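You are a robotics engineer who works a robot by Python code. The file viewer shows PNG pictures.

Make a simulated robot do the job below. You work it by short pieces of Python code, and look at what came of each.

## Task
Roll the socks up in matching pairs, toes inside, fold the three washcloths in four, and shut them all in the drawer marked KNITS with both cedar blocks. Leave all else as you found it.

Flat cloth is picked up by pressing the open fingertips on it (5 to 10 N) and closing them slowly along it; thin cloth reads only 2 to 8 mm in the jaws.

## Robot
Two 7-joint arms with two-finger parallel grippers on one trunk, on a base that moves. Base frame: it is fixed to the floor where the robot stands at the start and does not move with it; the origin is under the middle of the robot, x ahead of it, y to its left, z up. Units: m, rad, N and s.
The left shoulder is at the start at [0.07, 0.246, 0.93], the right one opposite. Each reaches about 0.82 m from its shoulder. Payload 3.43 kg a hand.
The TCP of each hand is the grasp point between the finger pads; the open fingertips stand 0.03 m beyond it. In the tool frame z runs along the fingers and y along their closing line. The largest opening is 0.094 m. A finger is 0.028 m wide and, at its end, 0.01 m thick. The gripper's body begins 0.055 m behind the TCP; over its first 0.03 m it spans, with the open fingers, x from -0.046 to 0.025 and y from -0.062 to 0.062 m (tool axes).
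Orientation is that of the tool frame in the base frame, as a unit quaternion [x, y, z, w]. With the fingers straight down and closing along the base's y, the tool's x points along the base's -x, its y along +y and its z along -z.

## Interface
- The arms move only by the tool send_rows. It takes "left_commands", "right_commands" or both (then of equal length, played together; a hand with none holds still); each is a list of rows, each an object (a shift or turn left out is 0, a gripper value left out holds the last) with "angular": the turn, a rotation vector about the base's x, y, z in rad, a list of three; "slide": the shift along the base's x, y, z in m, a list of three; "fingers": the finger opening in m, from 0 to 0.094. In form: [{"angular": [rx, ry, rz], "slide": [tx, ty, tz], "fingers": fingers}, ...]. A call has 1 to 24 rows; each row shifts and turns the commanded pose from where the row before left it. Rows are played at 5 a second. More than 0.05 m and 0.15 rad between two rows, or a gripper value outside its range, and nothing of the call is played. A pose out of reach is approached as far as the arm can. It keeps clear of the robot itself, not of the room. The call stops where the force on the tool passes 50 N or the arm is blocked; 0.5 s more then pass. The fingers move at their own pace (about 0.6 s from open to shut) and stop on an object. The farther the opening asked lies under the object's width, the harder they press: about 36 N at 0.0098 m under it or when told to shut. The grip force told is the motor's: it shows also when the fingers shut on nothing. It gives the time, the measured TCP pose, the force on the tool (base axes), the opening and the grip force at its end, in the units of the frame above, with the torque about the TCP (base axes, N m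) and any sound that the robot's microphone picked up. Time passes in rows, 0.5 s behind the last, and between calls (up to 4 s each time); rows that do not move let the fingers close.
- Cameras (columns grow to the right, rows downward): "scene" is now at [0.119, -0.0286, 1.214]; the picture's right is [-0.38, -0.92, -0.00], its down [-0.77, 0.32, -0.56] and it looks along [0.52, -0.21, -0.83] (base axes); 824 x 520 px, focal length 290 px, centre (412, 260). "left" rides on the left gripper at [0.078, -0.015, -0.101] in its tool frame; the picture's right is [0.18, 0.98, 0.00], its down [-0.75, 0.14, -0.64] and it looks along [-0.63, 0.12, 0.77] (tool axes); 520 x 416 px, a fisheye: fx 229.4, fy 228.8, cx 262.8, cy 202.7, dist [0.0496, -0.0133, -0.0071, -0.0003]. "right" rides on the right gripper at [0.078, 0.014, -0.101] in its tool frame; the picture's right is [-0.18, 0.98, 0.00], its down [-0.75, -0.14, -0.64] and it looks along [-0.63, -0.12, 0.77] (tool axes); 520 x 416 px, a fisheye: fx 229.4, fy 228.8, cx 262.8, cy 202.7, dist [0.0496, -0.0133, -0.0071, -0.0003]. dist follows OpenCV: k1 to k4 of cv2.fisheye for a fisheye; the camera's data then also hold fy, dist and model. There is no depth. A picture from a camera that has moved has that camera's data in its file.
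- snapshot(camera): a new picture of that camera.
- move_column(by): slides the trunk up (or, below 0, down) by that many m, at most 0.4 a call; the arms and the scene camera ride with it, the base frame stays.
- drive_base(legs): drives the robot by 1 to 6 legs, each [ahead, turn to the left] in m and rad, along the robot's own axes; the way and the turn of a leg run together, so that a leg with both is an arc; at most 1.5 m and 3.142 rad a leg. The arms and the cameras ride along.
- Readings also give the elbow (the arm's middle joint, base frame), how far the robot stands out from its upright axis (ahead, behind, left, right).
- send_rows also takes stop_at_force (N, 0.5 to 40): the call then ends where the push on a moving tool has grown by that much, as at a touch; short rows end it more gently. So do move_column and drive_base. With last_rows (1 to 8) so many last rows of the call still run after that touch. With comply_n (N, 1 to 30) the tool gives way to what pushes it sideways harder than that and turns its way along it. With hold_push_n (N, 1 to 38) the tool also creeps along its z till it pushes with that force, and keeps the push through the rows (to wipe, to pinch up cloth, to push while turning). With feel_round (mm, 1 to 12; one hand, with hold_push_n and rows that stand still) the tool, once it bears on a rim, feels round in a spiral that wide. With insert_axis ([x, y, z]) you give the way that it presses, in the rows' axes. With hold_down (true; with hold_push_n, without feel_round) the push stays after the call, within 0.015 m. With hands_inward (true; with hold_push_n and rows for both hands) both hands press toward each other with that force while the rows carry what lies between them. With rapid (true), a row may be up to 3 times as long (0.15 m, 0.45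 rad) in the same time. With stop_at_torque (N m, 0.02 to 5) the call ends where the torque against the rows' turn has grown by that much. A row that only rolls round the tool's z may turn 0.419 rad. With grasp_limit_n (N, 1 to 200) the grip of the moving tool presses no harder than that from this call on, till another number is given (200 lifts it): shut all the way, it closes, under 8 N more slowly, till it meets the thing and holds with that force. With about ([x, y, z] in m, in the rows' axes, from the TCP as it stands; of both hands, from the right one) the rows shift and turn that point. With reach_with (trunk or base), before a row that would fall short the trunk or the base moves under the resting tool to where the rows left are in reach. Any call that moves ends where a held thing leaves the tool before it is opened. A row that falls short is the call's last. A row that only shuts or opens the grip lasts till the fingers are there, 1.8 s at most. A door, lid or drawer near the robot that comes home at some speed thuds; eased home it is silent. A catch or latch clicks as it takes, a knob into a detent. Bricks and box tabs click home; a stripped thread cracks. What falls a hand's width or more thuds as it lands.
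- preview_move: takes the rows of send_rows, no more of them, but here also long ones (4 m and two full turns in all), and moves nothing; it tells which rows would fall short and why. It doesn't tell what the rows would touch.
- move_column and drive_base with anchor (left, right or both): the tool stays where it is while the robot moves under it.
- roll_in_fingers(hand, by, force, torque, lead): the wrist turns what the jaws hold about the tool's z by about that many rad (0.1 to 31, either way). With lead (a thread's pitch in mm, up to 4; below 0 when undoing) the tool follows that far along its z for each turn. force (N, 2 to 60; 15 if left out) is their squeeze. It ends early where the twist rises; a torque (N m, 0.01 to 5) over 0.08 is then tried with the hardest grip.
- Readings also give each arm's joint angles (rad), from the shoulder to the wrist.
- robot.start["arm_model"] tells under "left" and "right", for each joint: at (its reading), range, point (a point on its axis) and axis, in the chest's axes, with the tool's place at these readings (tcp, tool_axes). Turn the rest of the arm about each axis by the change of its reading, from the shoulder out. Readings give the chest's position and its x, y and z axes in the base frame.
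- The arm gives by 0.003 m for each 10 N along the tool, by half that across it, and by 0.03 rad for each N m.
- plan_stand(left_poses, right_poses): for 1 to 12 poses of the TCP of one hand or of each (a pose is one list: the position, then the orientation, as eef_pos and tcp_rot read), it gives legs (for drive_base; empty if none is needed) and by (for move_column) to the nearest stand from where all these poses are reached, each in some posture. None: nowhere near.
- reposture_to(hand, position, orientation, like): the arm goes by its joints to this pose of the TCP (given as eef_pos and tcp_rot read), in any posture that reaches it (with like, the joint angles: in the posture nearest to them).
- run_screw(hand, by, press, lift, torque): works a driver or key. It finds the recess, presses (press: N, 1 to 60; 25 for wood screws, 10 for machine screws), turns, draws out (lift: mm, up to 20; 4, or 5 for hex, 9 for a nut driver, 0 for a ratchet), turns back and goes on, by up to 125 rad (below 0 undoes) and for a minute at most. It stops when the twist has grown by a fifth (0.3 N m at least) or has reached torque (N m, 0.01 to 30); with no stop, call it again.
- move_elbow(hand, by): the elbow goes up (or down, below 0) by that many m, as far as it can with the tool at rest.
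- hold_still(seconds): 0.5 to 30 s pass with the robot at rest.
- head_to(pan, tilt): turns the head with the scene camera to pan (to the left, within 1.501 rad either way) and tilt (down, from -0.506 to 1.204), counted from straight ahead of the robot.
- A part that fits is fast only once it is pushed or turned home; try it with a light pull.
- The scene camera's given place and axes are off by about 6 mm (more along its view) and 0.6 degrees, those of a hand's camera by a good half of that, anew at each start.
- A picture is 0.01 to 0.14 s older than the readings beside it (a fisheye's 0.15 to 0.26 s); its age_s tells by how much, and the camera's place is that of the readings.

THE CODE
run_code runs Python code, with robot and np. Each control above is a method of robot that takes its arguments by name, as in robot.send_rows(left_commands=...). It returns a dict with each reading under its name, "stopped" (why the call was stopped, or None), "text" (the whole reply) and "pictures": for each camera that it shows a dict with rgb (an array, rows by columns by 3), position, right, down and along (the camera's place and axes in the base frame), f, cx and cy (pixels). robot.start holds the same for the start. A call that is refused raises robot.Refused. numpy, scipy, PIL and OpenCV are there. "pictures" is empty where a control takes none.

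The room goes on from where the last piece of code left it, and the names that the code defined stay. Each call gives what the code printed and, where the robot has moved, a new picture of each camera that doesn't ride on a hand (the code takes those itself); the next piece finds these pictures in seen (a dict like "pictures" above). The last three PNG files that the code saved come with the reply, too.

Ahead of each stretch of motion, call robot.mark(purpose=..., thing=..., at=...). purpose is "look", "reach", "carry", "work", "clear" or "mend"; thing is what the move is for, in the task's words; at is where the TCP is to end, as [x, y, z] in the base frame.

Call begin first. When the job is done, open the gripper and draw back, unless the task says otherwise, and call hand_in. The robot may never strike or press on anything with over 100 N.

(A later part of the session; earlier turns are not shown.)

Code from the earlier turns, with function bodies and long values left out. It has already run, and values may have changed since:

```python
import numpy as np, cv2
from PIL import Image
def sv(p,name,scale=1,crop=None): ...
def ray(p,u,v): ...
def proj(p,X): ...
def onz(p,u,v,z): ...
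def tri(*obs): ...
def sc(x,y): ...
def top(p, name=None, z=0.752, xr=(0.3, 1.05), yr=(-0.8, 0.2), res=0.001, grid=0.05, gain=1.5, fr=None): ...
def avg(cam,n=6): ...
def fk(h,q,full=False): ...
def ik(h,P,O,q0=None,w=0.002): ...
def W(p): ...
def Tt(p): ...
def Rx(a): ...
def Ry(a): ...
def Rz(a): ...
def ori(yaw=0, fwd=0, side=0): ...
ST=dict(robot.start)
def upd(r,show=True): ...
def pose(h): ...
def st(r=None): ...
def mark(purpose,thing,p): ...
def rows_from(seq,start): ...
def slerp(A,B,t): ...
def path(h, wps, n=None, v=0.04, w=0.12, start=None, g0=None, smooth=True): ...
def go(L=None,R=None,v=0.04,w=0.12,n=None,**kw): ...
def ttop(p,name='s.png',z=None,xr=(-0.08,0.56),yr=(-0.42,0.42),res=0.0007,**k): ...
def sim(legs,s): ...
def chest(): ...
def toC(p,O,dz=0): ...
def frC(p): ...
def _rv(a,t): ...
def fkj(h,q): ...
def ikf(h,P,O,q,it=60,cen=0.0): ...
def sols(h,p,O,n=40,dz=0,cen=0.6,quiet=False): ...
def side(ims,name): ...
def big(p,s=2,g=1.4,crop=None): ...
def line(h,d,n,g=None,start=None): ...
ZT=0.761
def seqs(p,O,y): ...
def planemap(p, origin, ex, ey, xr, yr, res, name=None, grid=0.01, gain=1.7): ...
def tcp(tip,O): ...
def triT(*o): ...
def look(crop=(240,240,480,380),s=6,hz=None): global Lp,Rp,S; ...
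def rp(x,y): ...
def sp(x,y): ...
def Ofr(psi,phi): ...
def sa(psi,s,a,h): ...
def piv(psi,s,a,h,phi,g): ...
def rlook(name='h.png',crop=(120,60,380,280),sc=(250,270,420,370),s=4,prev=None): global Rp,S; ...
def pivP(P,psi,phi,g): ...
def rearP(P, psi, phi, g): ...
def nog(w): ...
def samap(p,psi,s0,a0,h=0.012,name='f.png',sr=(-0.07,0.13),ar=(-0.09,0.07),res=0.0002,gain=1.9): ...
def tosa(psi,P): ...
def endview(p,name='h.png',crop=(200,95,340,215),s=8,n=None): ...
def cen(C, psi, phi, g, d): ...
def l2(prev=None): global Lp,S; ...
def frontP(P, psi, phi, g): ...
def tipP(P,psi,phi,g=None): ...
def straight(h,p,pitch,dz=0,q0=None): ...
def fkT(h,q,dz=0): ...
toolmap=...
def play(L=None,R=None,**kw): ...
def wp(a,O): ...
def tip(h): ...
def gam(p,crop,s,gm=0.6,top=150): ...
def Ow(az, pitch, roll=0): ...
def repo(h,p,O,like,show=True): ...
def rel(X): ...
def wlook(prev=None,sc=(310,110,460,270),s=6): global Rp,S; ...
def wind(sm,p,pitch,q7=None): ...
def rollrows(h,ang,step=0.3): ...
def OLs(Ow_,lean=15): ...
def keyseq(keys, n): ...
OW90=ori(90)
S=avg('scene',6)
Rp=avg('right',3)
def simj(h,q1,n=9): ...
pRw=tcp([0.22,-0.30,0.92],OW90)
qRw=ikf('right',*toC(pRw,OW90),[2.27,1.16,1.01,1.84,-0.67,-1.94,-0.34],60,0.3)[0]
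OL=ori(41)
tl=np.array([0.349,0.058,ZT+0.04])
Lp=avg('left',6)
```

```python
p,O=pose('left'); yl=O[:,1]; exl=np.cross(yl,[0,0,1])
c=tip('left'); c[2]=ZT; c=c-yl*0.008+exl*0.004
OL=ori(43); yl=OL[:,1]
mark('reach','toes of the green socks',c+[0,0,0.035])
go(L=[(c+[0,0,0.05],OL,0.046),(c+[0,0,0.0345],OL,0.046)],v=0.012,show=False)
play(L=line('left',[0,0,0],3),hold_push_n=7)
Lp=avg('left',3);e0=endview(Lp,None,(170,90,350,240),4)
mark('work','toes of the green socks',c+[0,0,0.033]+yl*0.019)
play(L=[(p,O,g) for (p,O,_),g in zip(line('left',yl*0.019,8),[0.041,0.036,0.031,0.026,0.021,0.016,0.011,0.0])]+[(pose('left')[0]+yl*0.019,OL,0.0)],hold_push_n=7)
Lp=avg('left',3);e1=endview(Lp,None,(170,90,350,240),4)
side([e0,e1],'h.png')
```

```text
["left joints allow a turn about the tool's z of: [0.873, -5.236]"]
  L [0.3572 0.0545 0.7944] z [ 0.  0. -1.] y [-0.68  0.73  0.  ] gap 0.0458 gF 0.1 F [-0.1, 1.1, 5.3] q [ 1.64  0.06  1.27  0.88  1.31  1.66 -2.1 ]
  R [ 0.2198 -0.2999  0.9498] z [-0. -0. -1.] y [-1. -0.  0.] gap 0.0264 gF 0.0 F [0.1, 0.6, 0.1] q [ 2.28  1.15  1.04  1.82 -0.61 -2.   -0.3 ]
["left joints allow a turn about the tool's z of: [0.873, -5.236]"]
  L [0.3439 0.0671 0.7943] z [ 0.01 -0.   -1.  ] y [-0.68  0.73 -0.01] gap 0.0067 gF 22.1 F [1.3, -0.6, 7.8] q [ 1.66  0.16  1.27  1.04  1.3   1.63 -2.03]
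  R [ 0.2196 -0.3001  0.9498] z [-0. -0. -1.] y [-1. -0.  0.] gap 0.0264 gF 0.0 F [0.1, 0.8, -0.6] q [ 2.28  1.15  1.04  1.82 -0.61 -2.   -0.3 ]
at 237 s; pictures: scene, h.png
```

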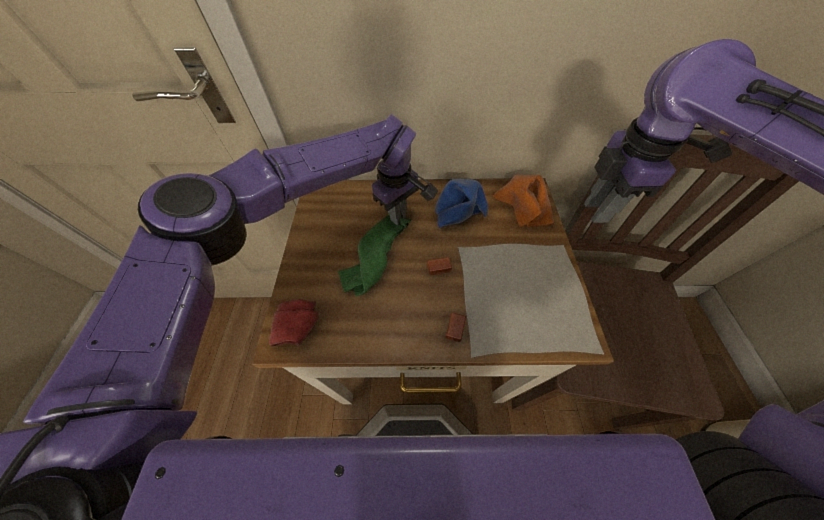

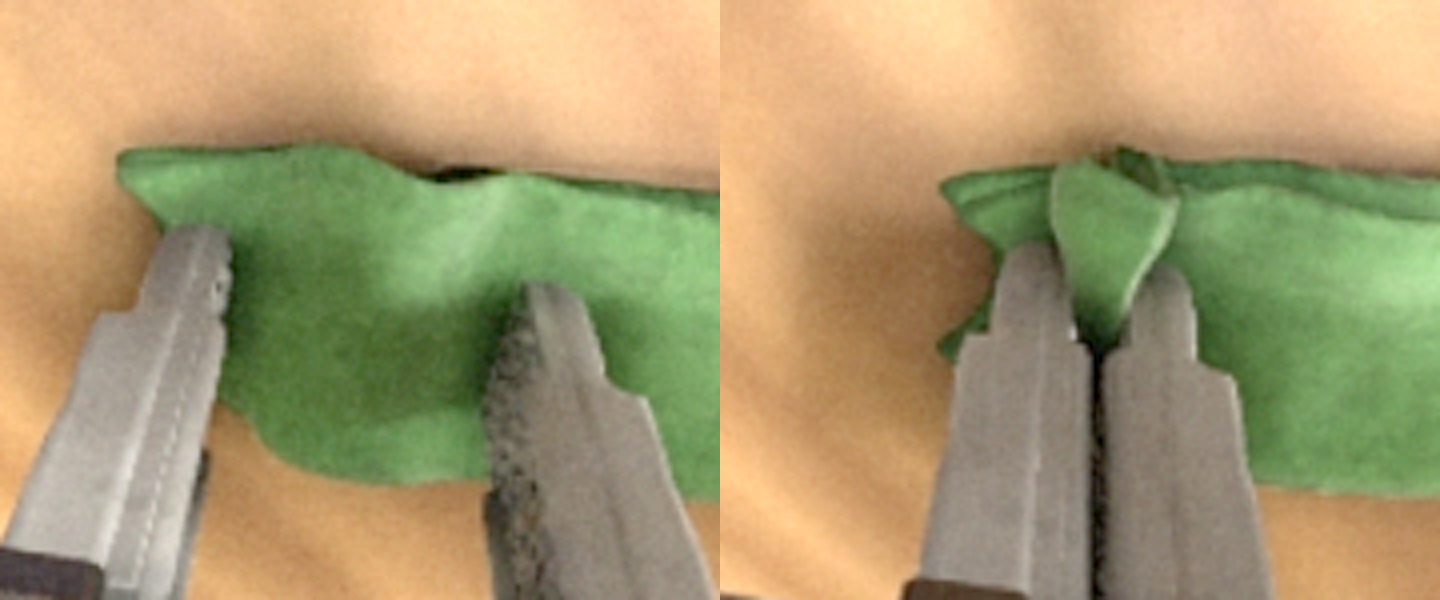

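```python
OL2=ori(32)
wl=[(tcp([0.325,0.05,ZT+0.12],OL),OL,None),(tcp([0.295,0.02,ZT+0.24],ori(36)),ori(36),None),(tcp([0.29,0.01,ZT+0.295],OL2),OL2,None)]
r=go(L=wl,preview=True)
if 'every row' in r['text']:
    mark('carry','green socks',wl[-1][0])
    go(L=wl,v=0.03)
    robot.hold_still(seconds=0.8)
    S=avg('scene',1);Lp=avg('left',2);Rp=avg('right',1); side([gam(Lp,(150,40,380,260),4,0.6,170),gam(S,(340,90,500,300),4,0.6,170)],'h.png')
```

```text
every row is in reach
["left joints allow a turn about the tool's z of: [0.349, -5.585]"]
  L [0.2896 0.0109 1.0832] z [-0.  0. -1.] y [-0.54  0.84  0.  ] gap 0.0067 gF 22.8 F [-0.8, 0.1, 0.5] q [ 2.18 -0.06  1.28  0.79  1.43  2.23 -2.54]
  R [ 0.2201 -0.2999  0.9496] z [-0. -0. -1.] y [-1. -0.  0.] gap 0.0264 gF 0.1 F [-0.3, 0.0, 0.4] q [ 2.28  1.15  1.04  1.82 -0.61 -2.   -0.3 ]
at 244 s; pictures: scene, h.png
```

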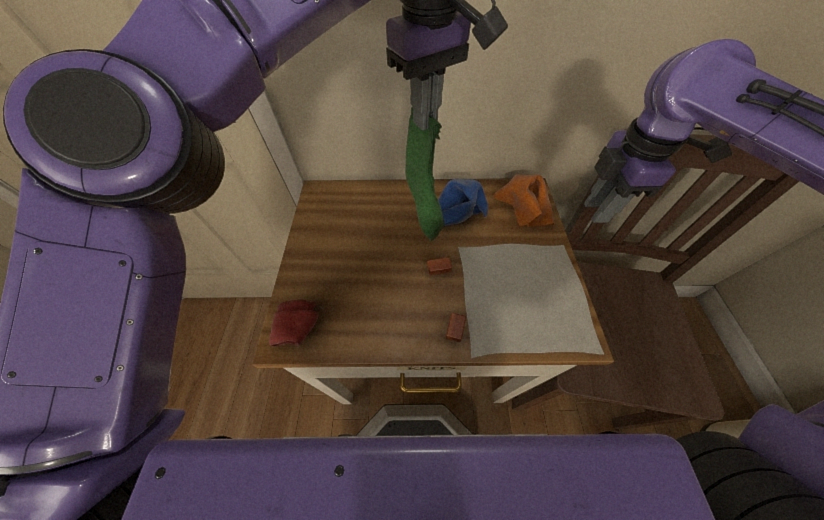

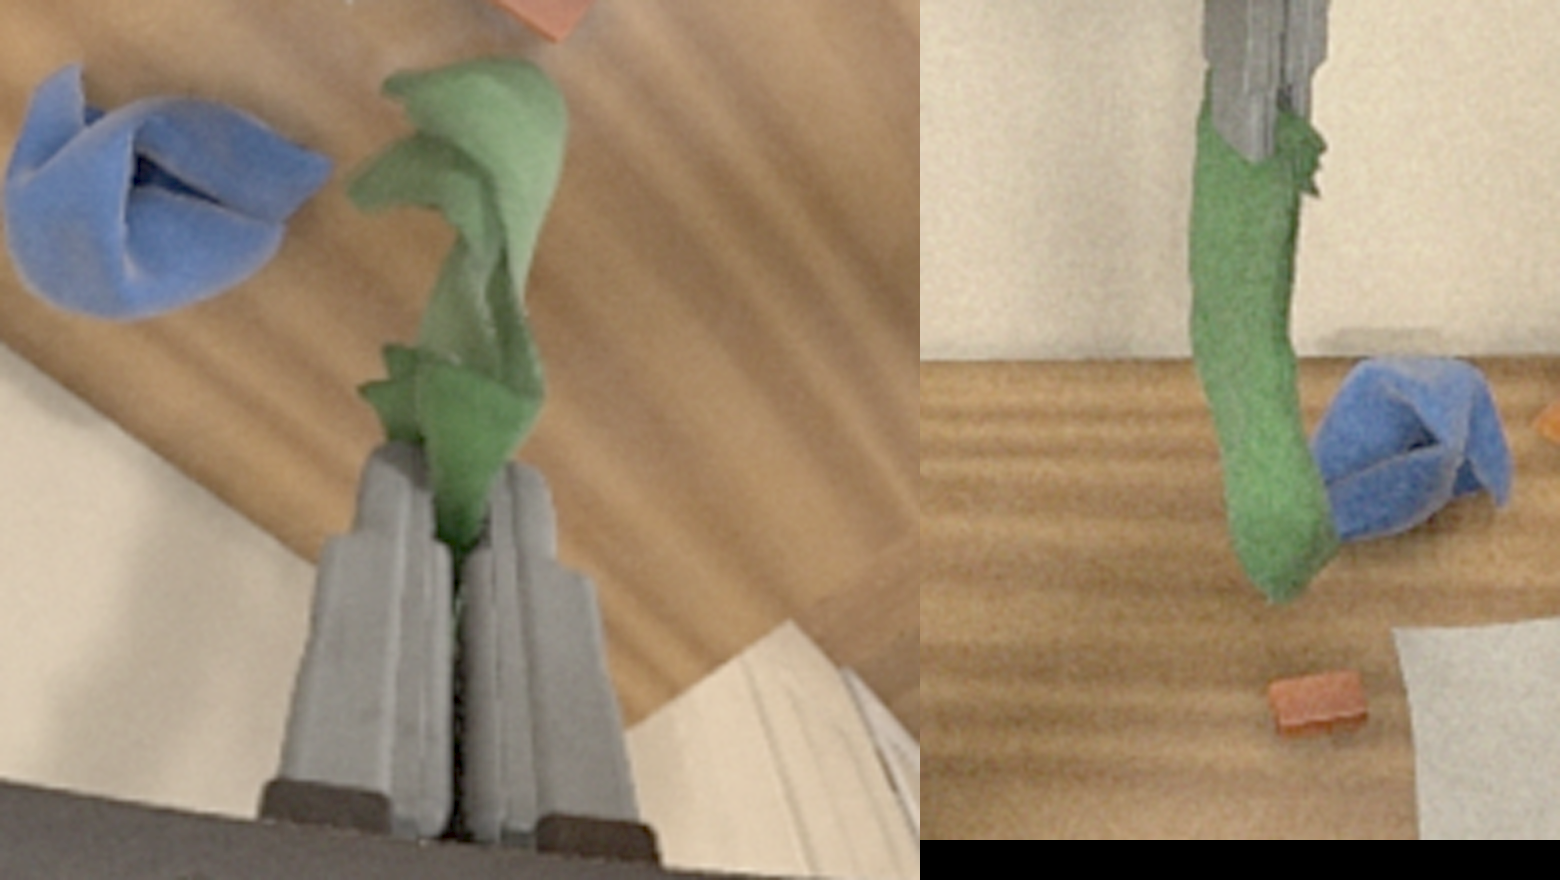

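```python
def T_(u,v,h,psi,phi=0,g=None,f=0):
    O=ori(psi,f,phi); return (tcp([u,v,ZT+h],O),O,g)
wl=[T_(0.32,0.045,0.285,22,f=6),T_(0.30,0.06,0.25,18,f=4),T_(0.245,0.095,0.19,16)]
r=go(L=wl,v=0.018,preview=True)
if 'every row' in r['text']:
    mark('carry','green socks',wl[-1][0])
    go(L=wl,v=0.018)
    S=avg('scene',3);Lp=avg('left',2); side([gam(Lp,(130,40,380,260),4,0.6,170),gam(S,(320,130,480,320),4.5,0.6,170)],'h.png')
```

```text
every row is in reach
["left joints allow a turn about the tool's z of: [0.524, -5.934]"]
  L [0.2453 0.0945 0.981 ] z [-0.  0. -1.] y [-0.27  0.96  0.  ] gap 0.0067 gF 22.2 F [-1.0, 0.2, 0.4] q [ 2.08  0.42  1.33  1.54  1.41  1.92 -2.43]
  R [ 0.2202 -0.3     0.9495] z [-0. -0. -1.] y [-1. -0.  0.] gap 0.0264 gF 0.0 F [-0.1, -0.2, 0.5] q [ 2.28  1.15  1.04  1.82 -0.61 -2.   -0.3 ]
at 248 s; pictures: scene, h.png
```

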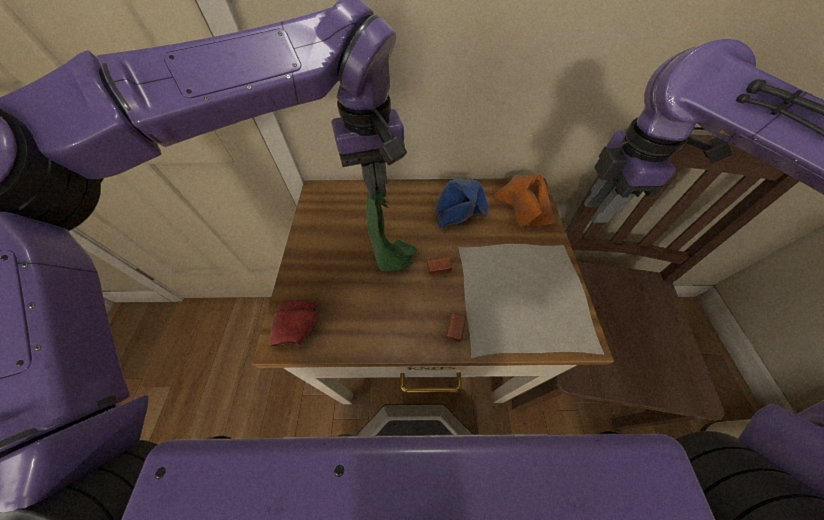

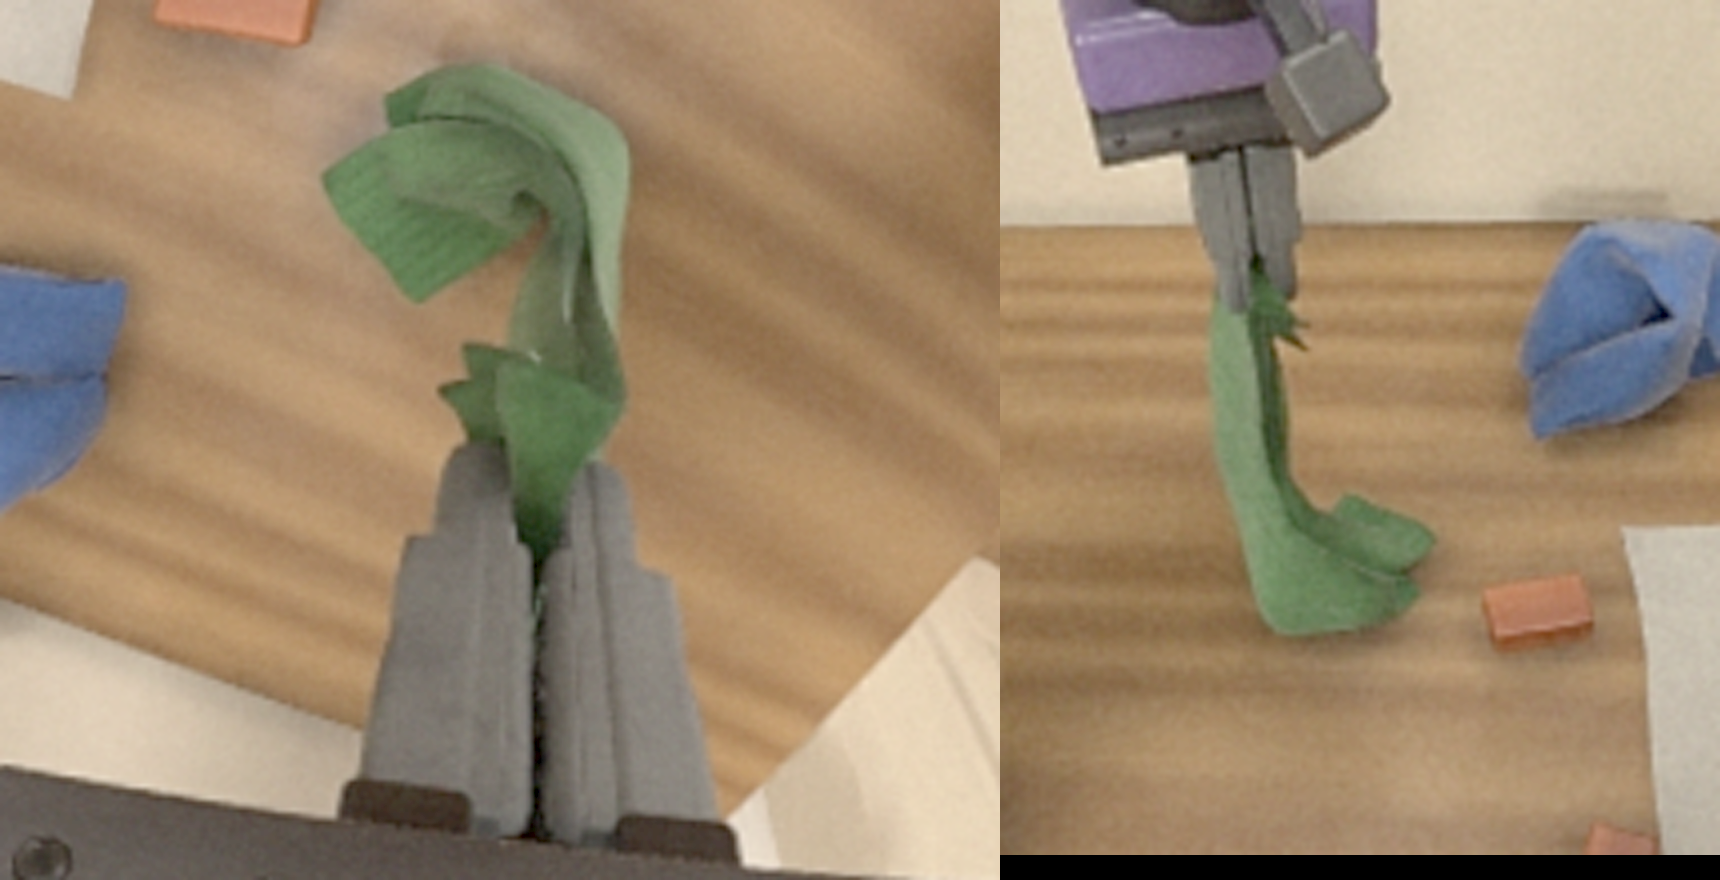

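```python
wl=[T_(0.23,0.17,0.155,18),T_(0.215,0.245,0.095,24),T_(0.205,0.29,0.045,28),T_(0.203,0.295,0.032,28)]
r=go(L=wl,v=0.022,preview=True)
if 'every row' in r['text']:
    mark('work','green socks',wl[-1][0])
    go(L=wl,v=0.022)
    S=avg('scene',4);Lp=avg('left',4); side([gam(Lp,(40,20,380,260),3.5,0.6,170)],'h.png'); ttop(S,'t.png',xr=(0.02,0.36),yr=(-0.06,0.36),res=0.0004,grid=0.02)
```

```text
every row is in reach
["left joints allow a turn about the tool's z of: [0.698, -5.411]"]
  L [0.2036 0.2956 0.8229] z [-0. -0. -1.] y [-0.46  0.89 -0.  ] gap 0.0067 gF 22.6 F [-1.7, -0.1, 1.1] q [ 1.94  1.09  1.1   2.    1.18  1.65 -2.3 ]
  R [ 0.2203 -0.2998  0.9496] z [-0. -0. -1.] y [-1. -0.  0.] gap 0.0264 gF 0.1 F [-0.5, 0.2, 0.2] q [ 2.28  1.15  1.04  1.82 -0.61 -2.   -0.3 ]
at 251 s; pictures: scene, h.png, t.png
```

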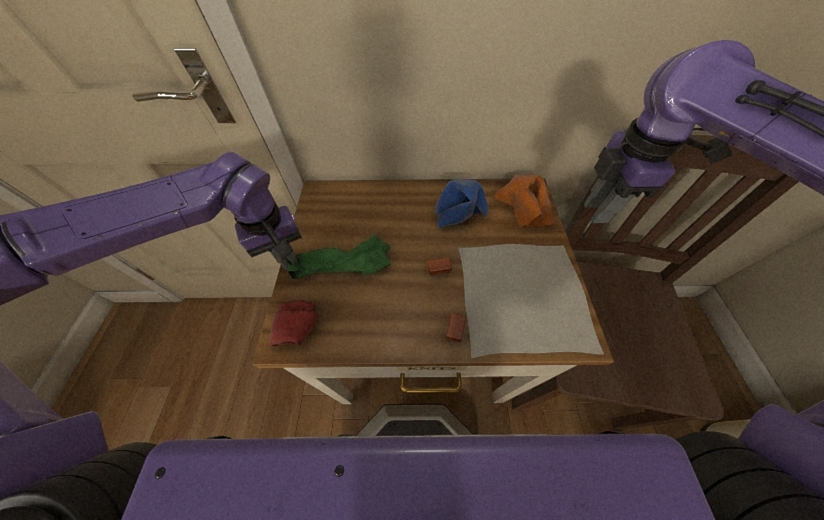

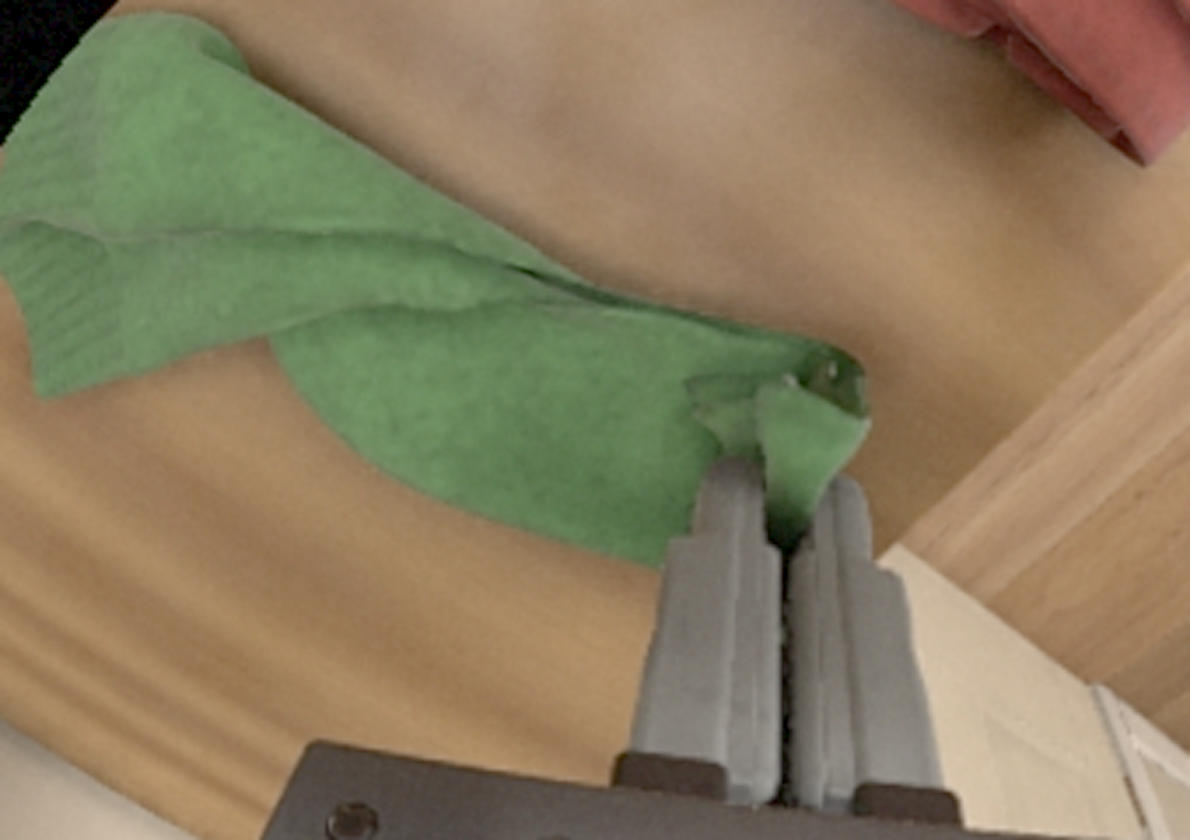

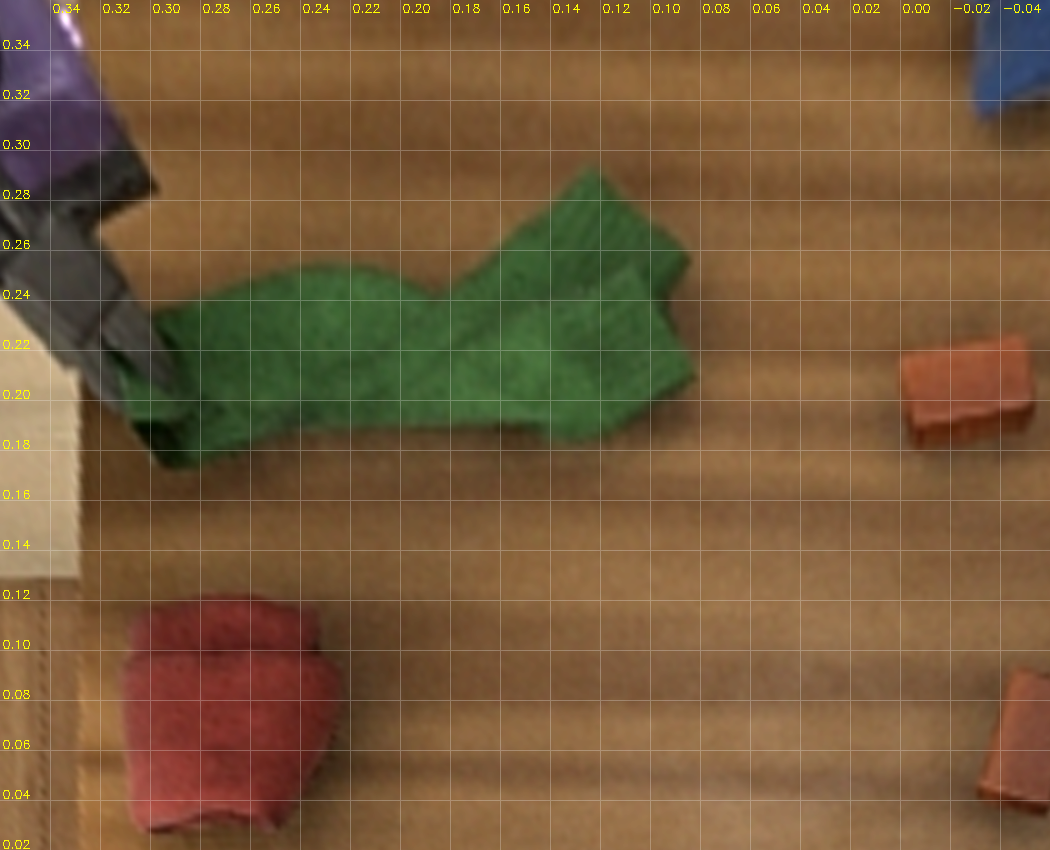

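```python
wl=[T_(0.225,0.27,0.13,50),T_(0.25,0.27,0.24,85),T_(0.265,0.285,0.29,112)]
r=go(L=wl,v=0.03,preview=True)
q=np.array(ST['left_joint angles'])
for w_ in wl+[T_(0.25,0.2,0.18,175),T_(0.255,0.02,0.03,210),T_(0.235,0.06,0.02,210,55),T_(0.24,0.04,0.01,200,-22),T_(0.2,0.14,0.02,185,55)]:
    q,e,ps=ikf('left',*toC(w_[0],w_[1]),q,60,0.3); print(w_[0].round(3),q.round(2),round(e,4))
if 'every row' in r['text']:
    mark('mend','green socks',wl[-1][0])
    go(L=wl,v=0.03)
    robot.hold_still(seconds=0.8)
    S=avg('scene',1);Lp=avg('left',2); side([gam(Lp,(150,40,380,260),4,0.6,170),gam(S,(200,90,380,300),4,0.6,170)],'h.png')
```

```text
every row is in reach
[0.225 0.27  0.921] [ 2.11  0.96  1.17  1.88  1.28  1.86 -2.01] 0.0
[0.25  0.27  1.031] [ 2.29  0.81  1.17  1.61  1.33  2.1  -1.64] 0.0
[0.265 0.285 1.081] [ 2.38  0.73  1.1   1.43  1.35  2.21 -1.35] 0.0
[0.25  0.2   0.971] [2.13 0.71 1.24 1.68 1.37 1.92 0.2 ] 0.0
[0.255 0.02  0.821] [1.75 0.21 1.29 1.42 1.3  1.63 1.21] 0.0
[0.223 0.081 0.798] [1.33 0.99 1.45 2.12 0.91 0.5  1.75] 0.0
[0.244 0.029 0.799] [ 1.77 -0.07  1.1   1.15  1.28  1.97  0.81] 0.0
[0.198 0.164 0.798] [1.23 1.19 1.59 1.99 1.99 0.83 0.2 ] 0.0
["left joints allow a turn about the tool's z of: [1.571, -4.712]"]
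  L [0.265  0.2857 1.0808] z [-0.01  0.   -1.  ] y [-0.93 -0.38  0.  ] gap 0.0064 gF 22.0 F [-1.0, 0.4, 0.5] q [ 2.3   0.75  1.23  1.42  1.22  2.3  -1.38]
  R [ 0.2203 -0.2998  0.9496] z [-0. -0. -1.] y [-1. -0.  0.] gap 0.0264 gF 0.1 F [-0.5, 0.4, -0.1] q [ 2.28  1.15  1.04  1.82 -0.61 -2.   -0.3 ]
at 256 s; pictures: scene, h.png
```

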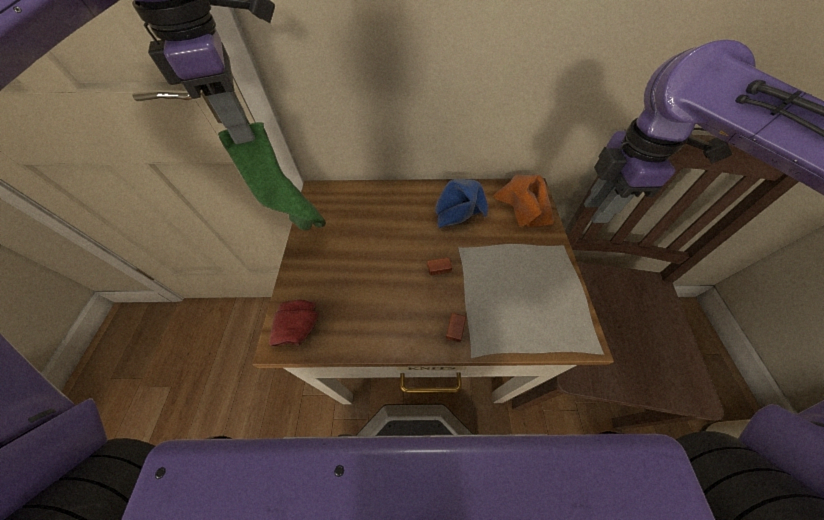

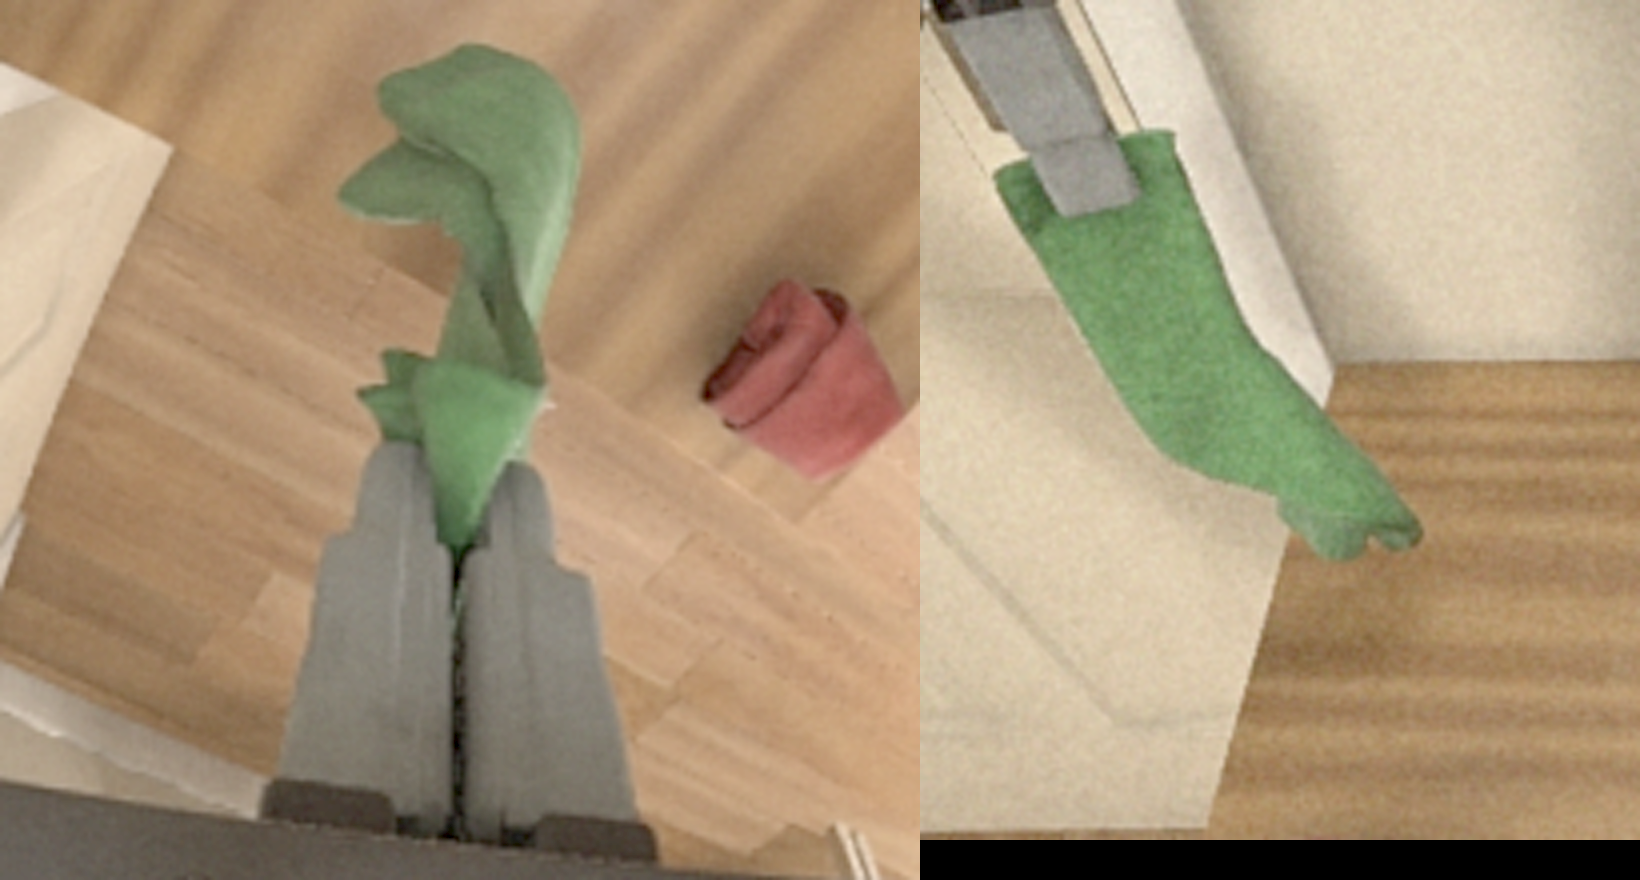

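```python
wl=[T_(0.262,0.335,0.287,112),T_(0.26,0.325,0.255,114),T_(0.252,0.265,0.20,145),T_(0.245,0.195,0.16,188)]
r=go(L=wl,v=0.02,preview=True)
if 'every row' in r['text']:
    mark('mend','green socks',wl[-1][0])
    go(L=wl,v=0.02)
    S=avg('scene',3);Lp=avg('left',2); side([gam(Lp,(110,20,380,260),3.7,0.6,170),gam(S,(260,150,420,310),5,0.6,170)],'h.png')
```

```text
every row is in reach
["left joints allow a turn about the tool's z of: [3.491, -3.142]"]
  L [0.2451 0.1951 0.9509] z [ 0.  0. -1.] y [ 0.14 -0.99 -0.  ] gap 0.0064 gF 21.5 F [-0.7, 0.3, 0.3] q [1.91 0.74 1.47 1.72 1.15 2.04 0.44]
  R [ 0.2202 -0.2997  0.9496] z [-0. -0. -1.] y [-1. -0.  0.] gap 0.0264 gF 0.1 F [-0.2, 0.6, 0.0] q [ 2.28  1.15  1.04  1.82 -0.61 -2.   -0.3 ]
at 260 s; pictures: scene, h.png
```

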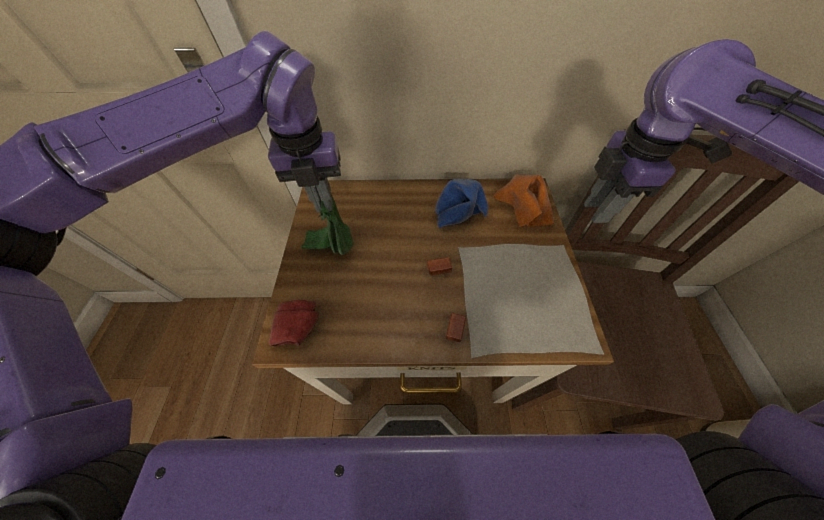

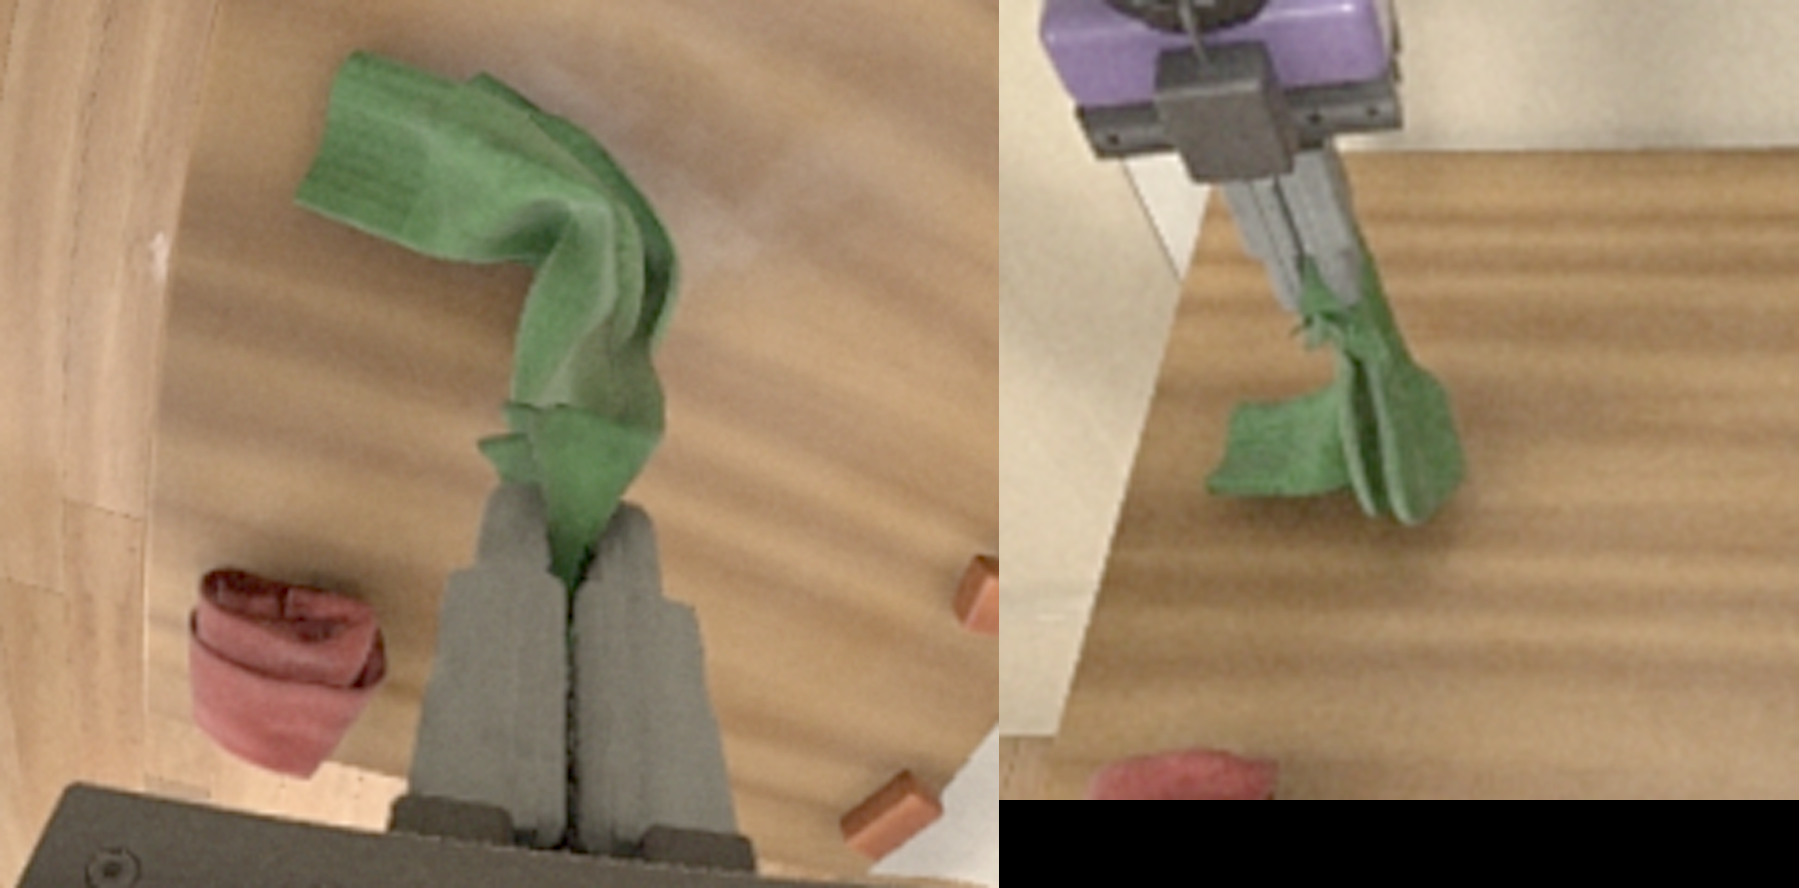

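```python
wl=[T_(0.268,0.145,0.125,218),T_(0.29,0.095,0.085,228),T_(0.305,0.06,0.05,226)]
r=go(L=wl,v=0.02,preview=True)
if 'every row' in r['text']:
    mark('mend','green socks',wl[-1][0])
    go(L=wl,v=0.02)
    S=avg('scene',4);Lp=avg('left',3); side([gam(Lp,(20,20,380,280),3.3,0.6,170)],'h.png'); ttop(S,'t.png',xr=(0.1,0.46),yr=(-0.06,0.36),res=0.0004,grid=0.02)
```

```text
every row is in reach
["left joints allow a turn about the tool's z of: [4.189, -2.618]"]
  L [0.3051 0.06   0.8405] z [-0.    0.01 -1.  ] y [ 0.72 -0.69 -0.01] gap 0.0064 gF 21.2 F [-1.1, 0.1, 1.4] q [1.61 0.26 1.52 1.27 1.01 1.88 1.21]
  R [ 0.2202 -0.2999  0.9496] z [-0. -0. -1.] y [-1. -0.  0.] gap 0.0264 gF 0.1 F [0.0, 0.0, 0.4] q [ 2.28  1.15  1.04  1.82 -0.61 -2.   -0.3 ]
at 263 s; pictures: scene, h.png, t.png
```

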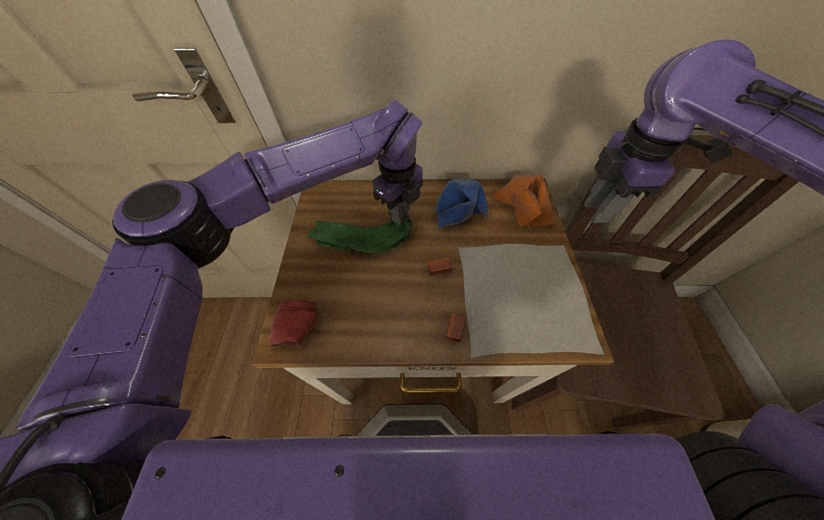

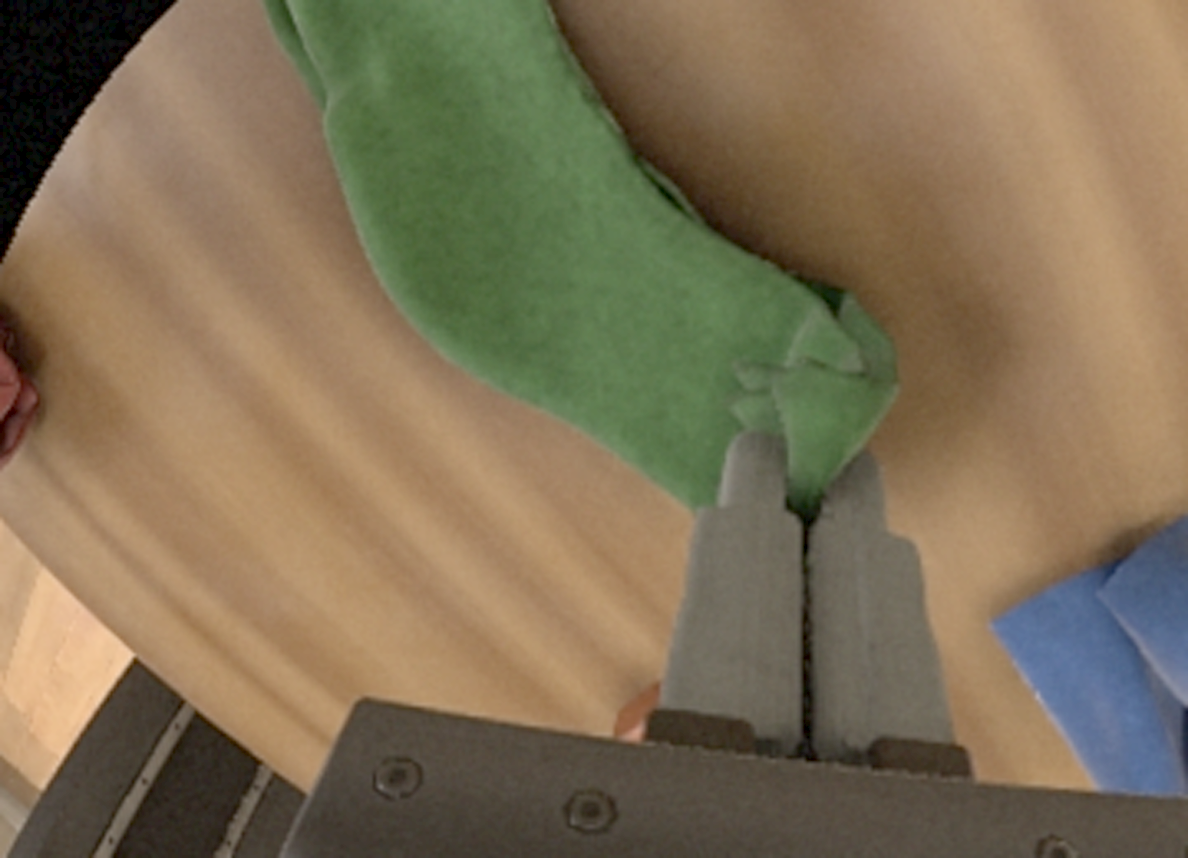

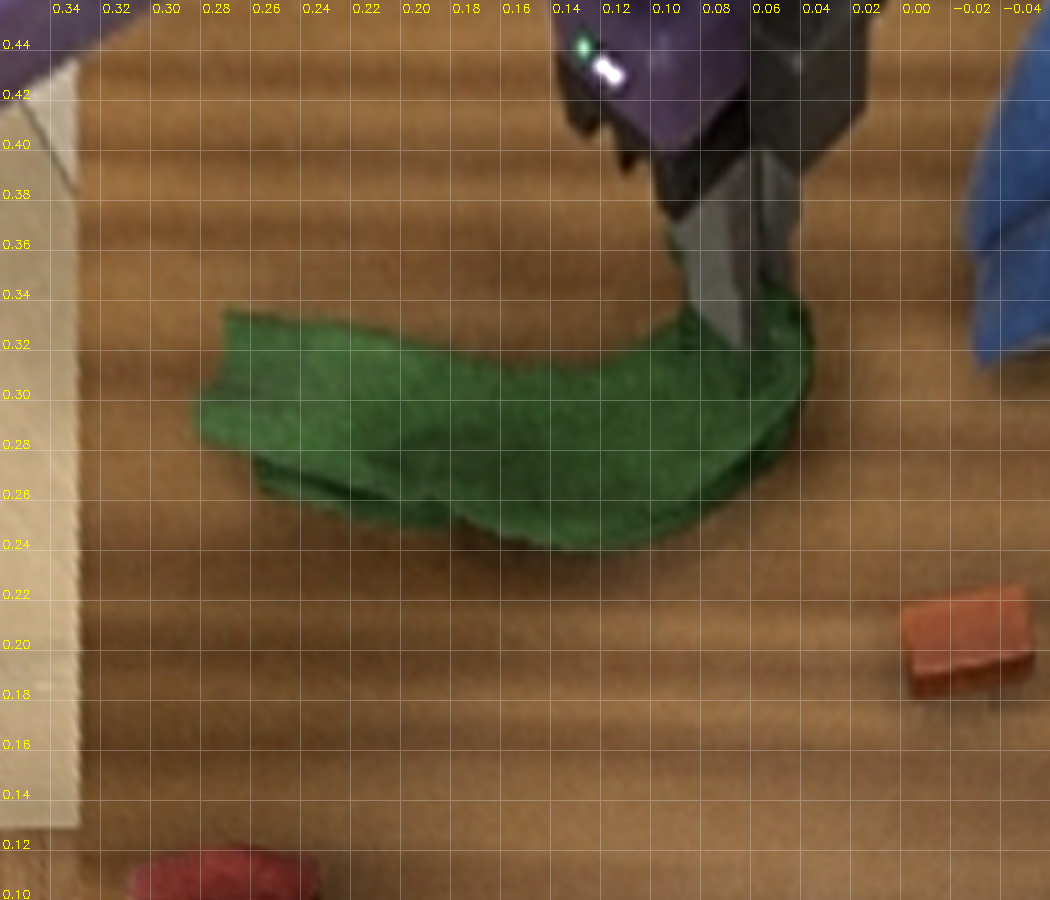

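```python
wl=[T_(0.318,0.03,0.032,218),T_(0.327,0.011,0.021,213)]
mark('work','green socks',wl[-1][0])
go(L=wl,v=0.014)
S=avg('scene',6);Lp=avg('left',5); side([gam(Lp,(120,60,350,240),5,0.55,150),gam(S,(370,190,450,265),12,0.55,130)],'h.png'); ttop(S,'t.png',xr=(0.2,0.42),yr=(-0.06,0.32),res=0.0004,grid=0.02);
```

```text
["left joints allow a turn about the tool's z of: [4.014, -2.793]"]
  L [0.3261 0.0111 0.8124] z [ 0.   -0.01 -1.  ] y [ 0.55 -0.84  0.01] gap 0.0064 gF 21.5 F [-0.2, 0.3, 0.4] q [1.56 0.05 1.5  0.99 1.04 1.81 0.95]
  R [ 0.2202 -0.2999  0.9496] z [-0. -0. -1.] y [-1. -0.  0.] gap 0.0264 gF 0.1 F [-0.1, 0.6, -0.1] q [ 2.28  1.15  1.04  1.82 -0.61 -2.   -0.3 ]
at 265 s; pictures: scene, t.png
```

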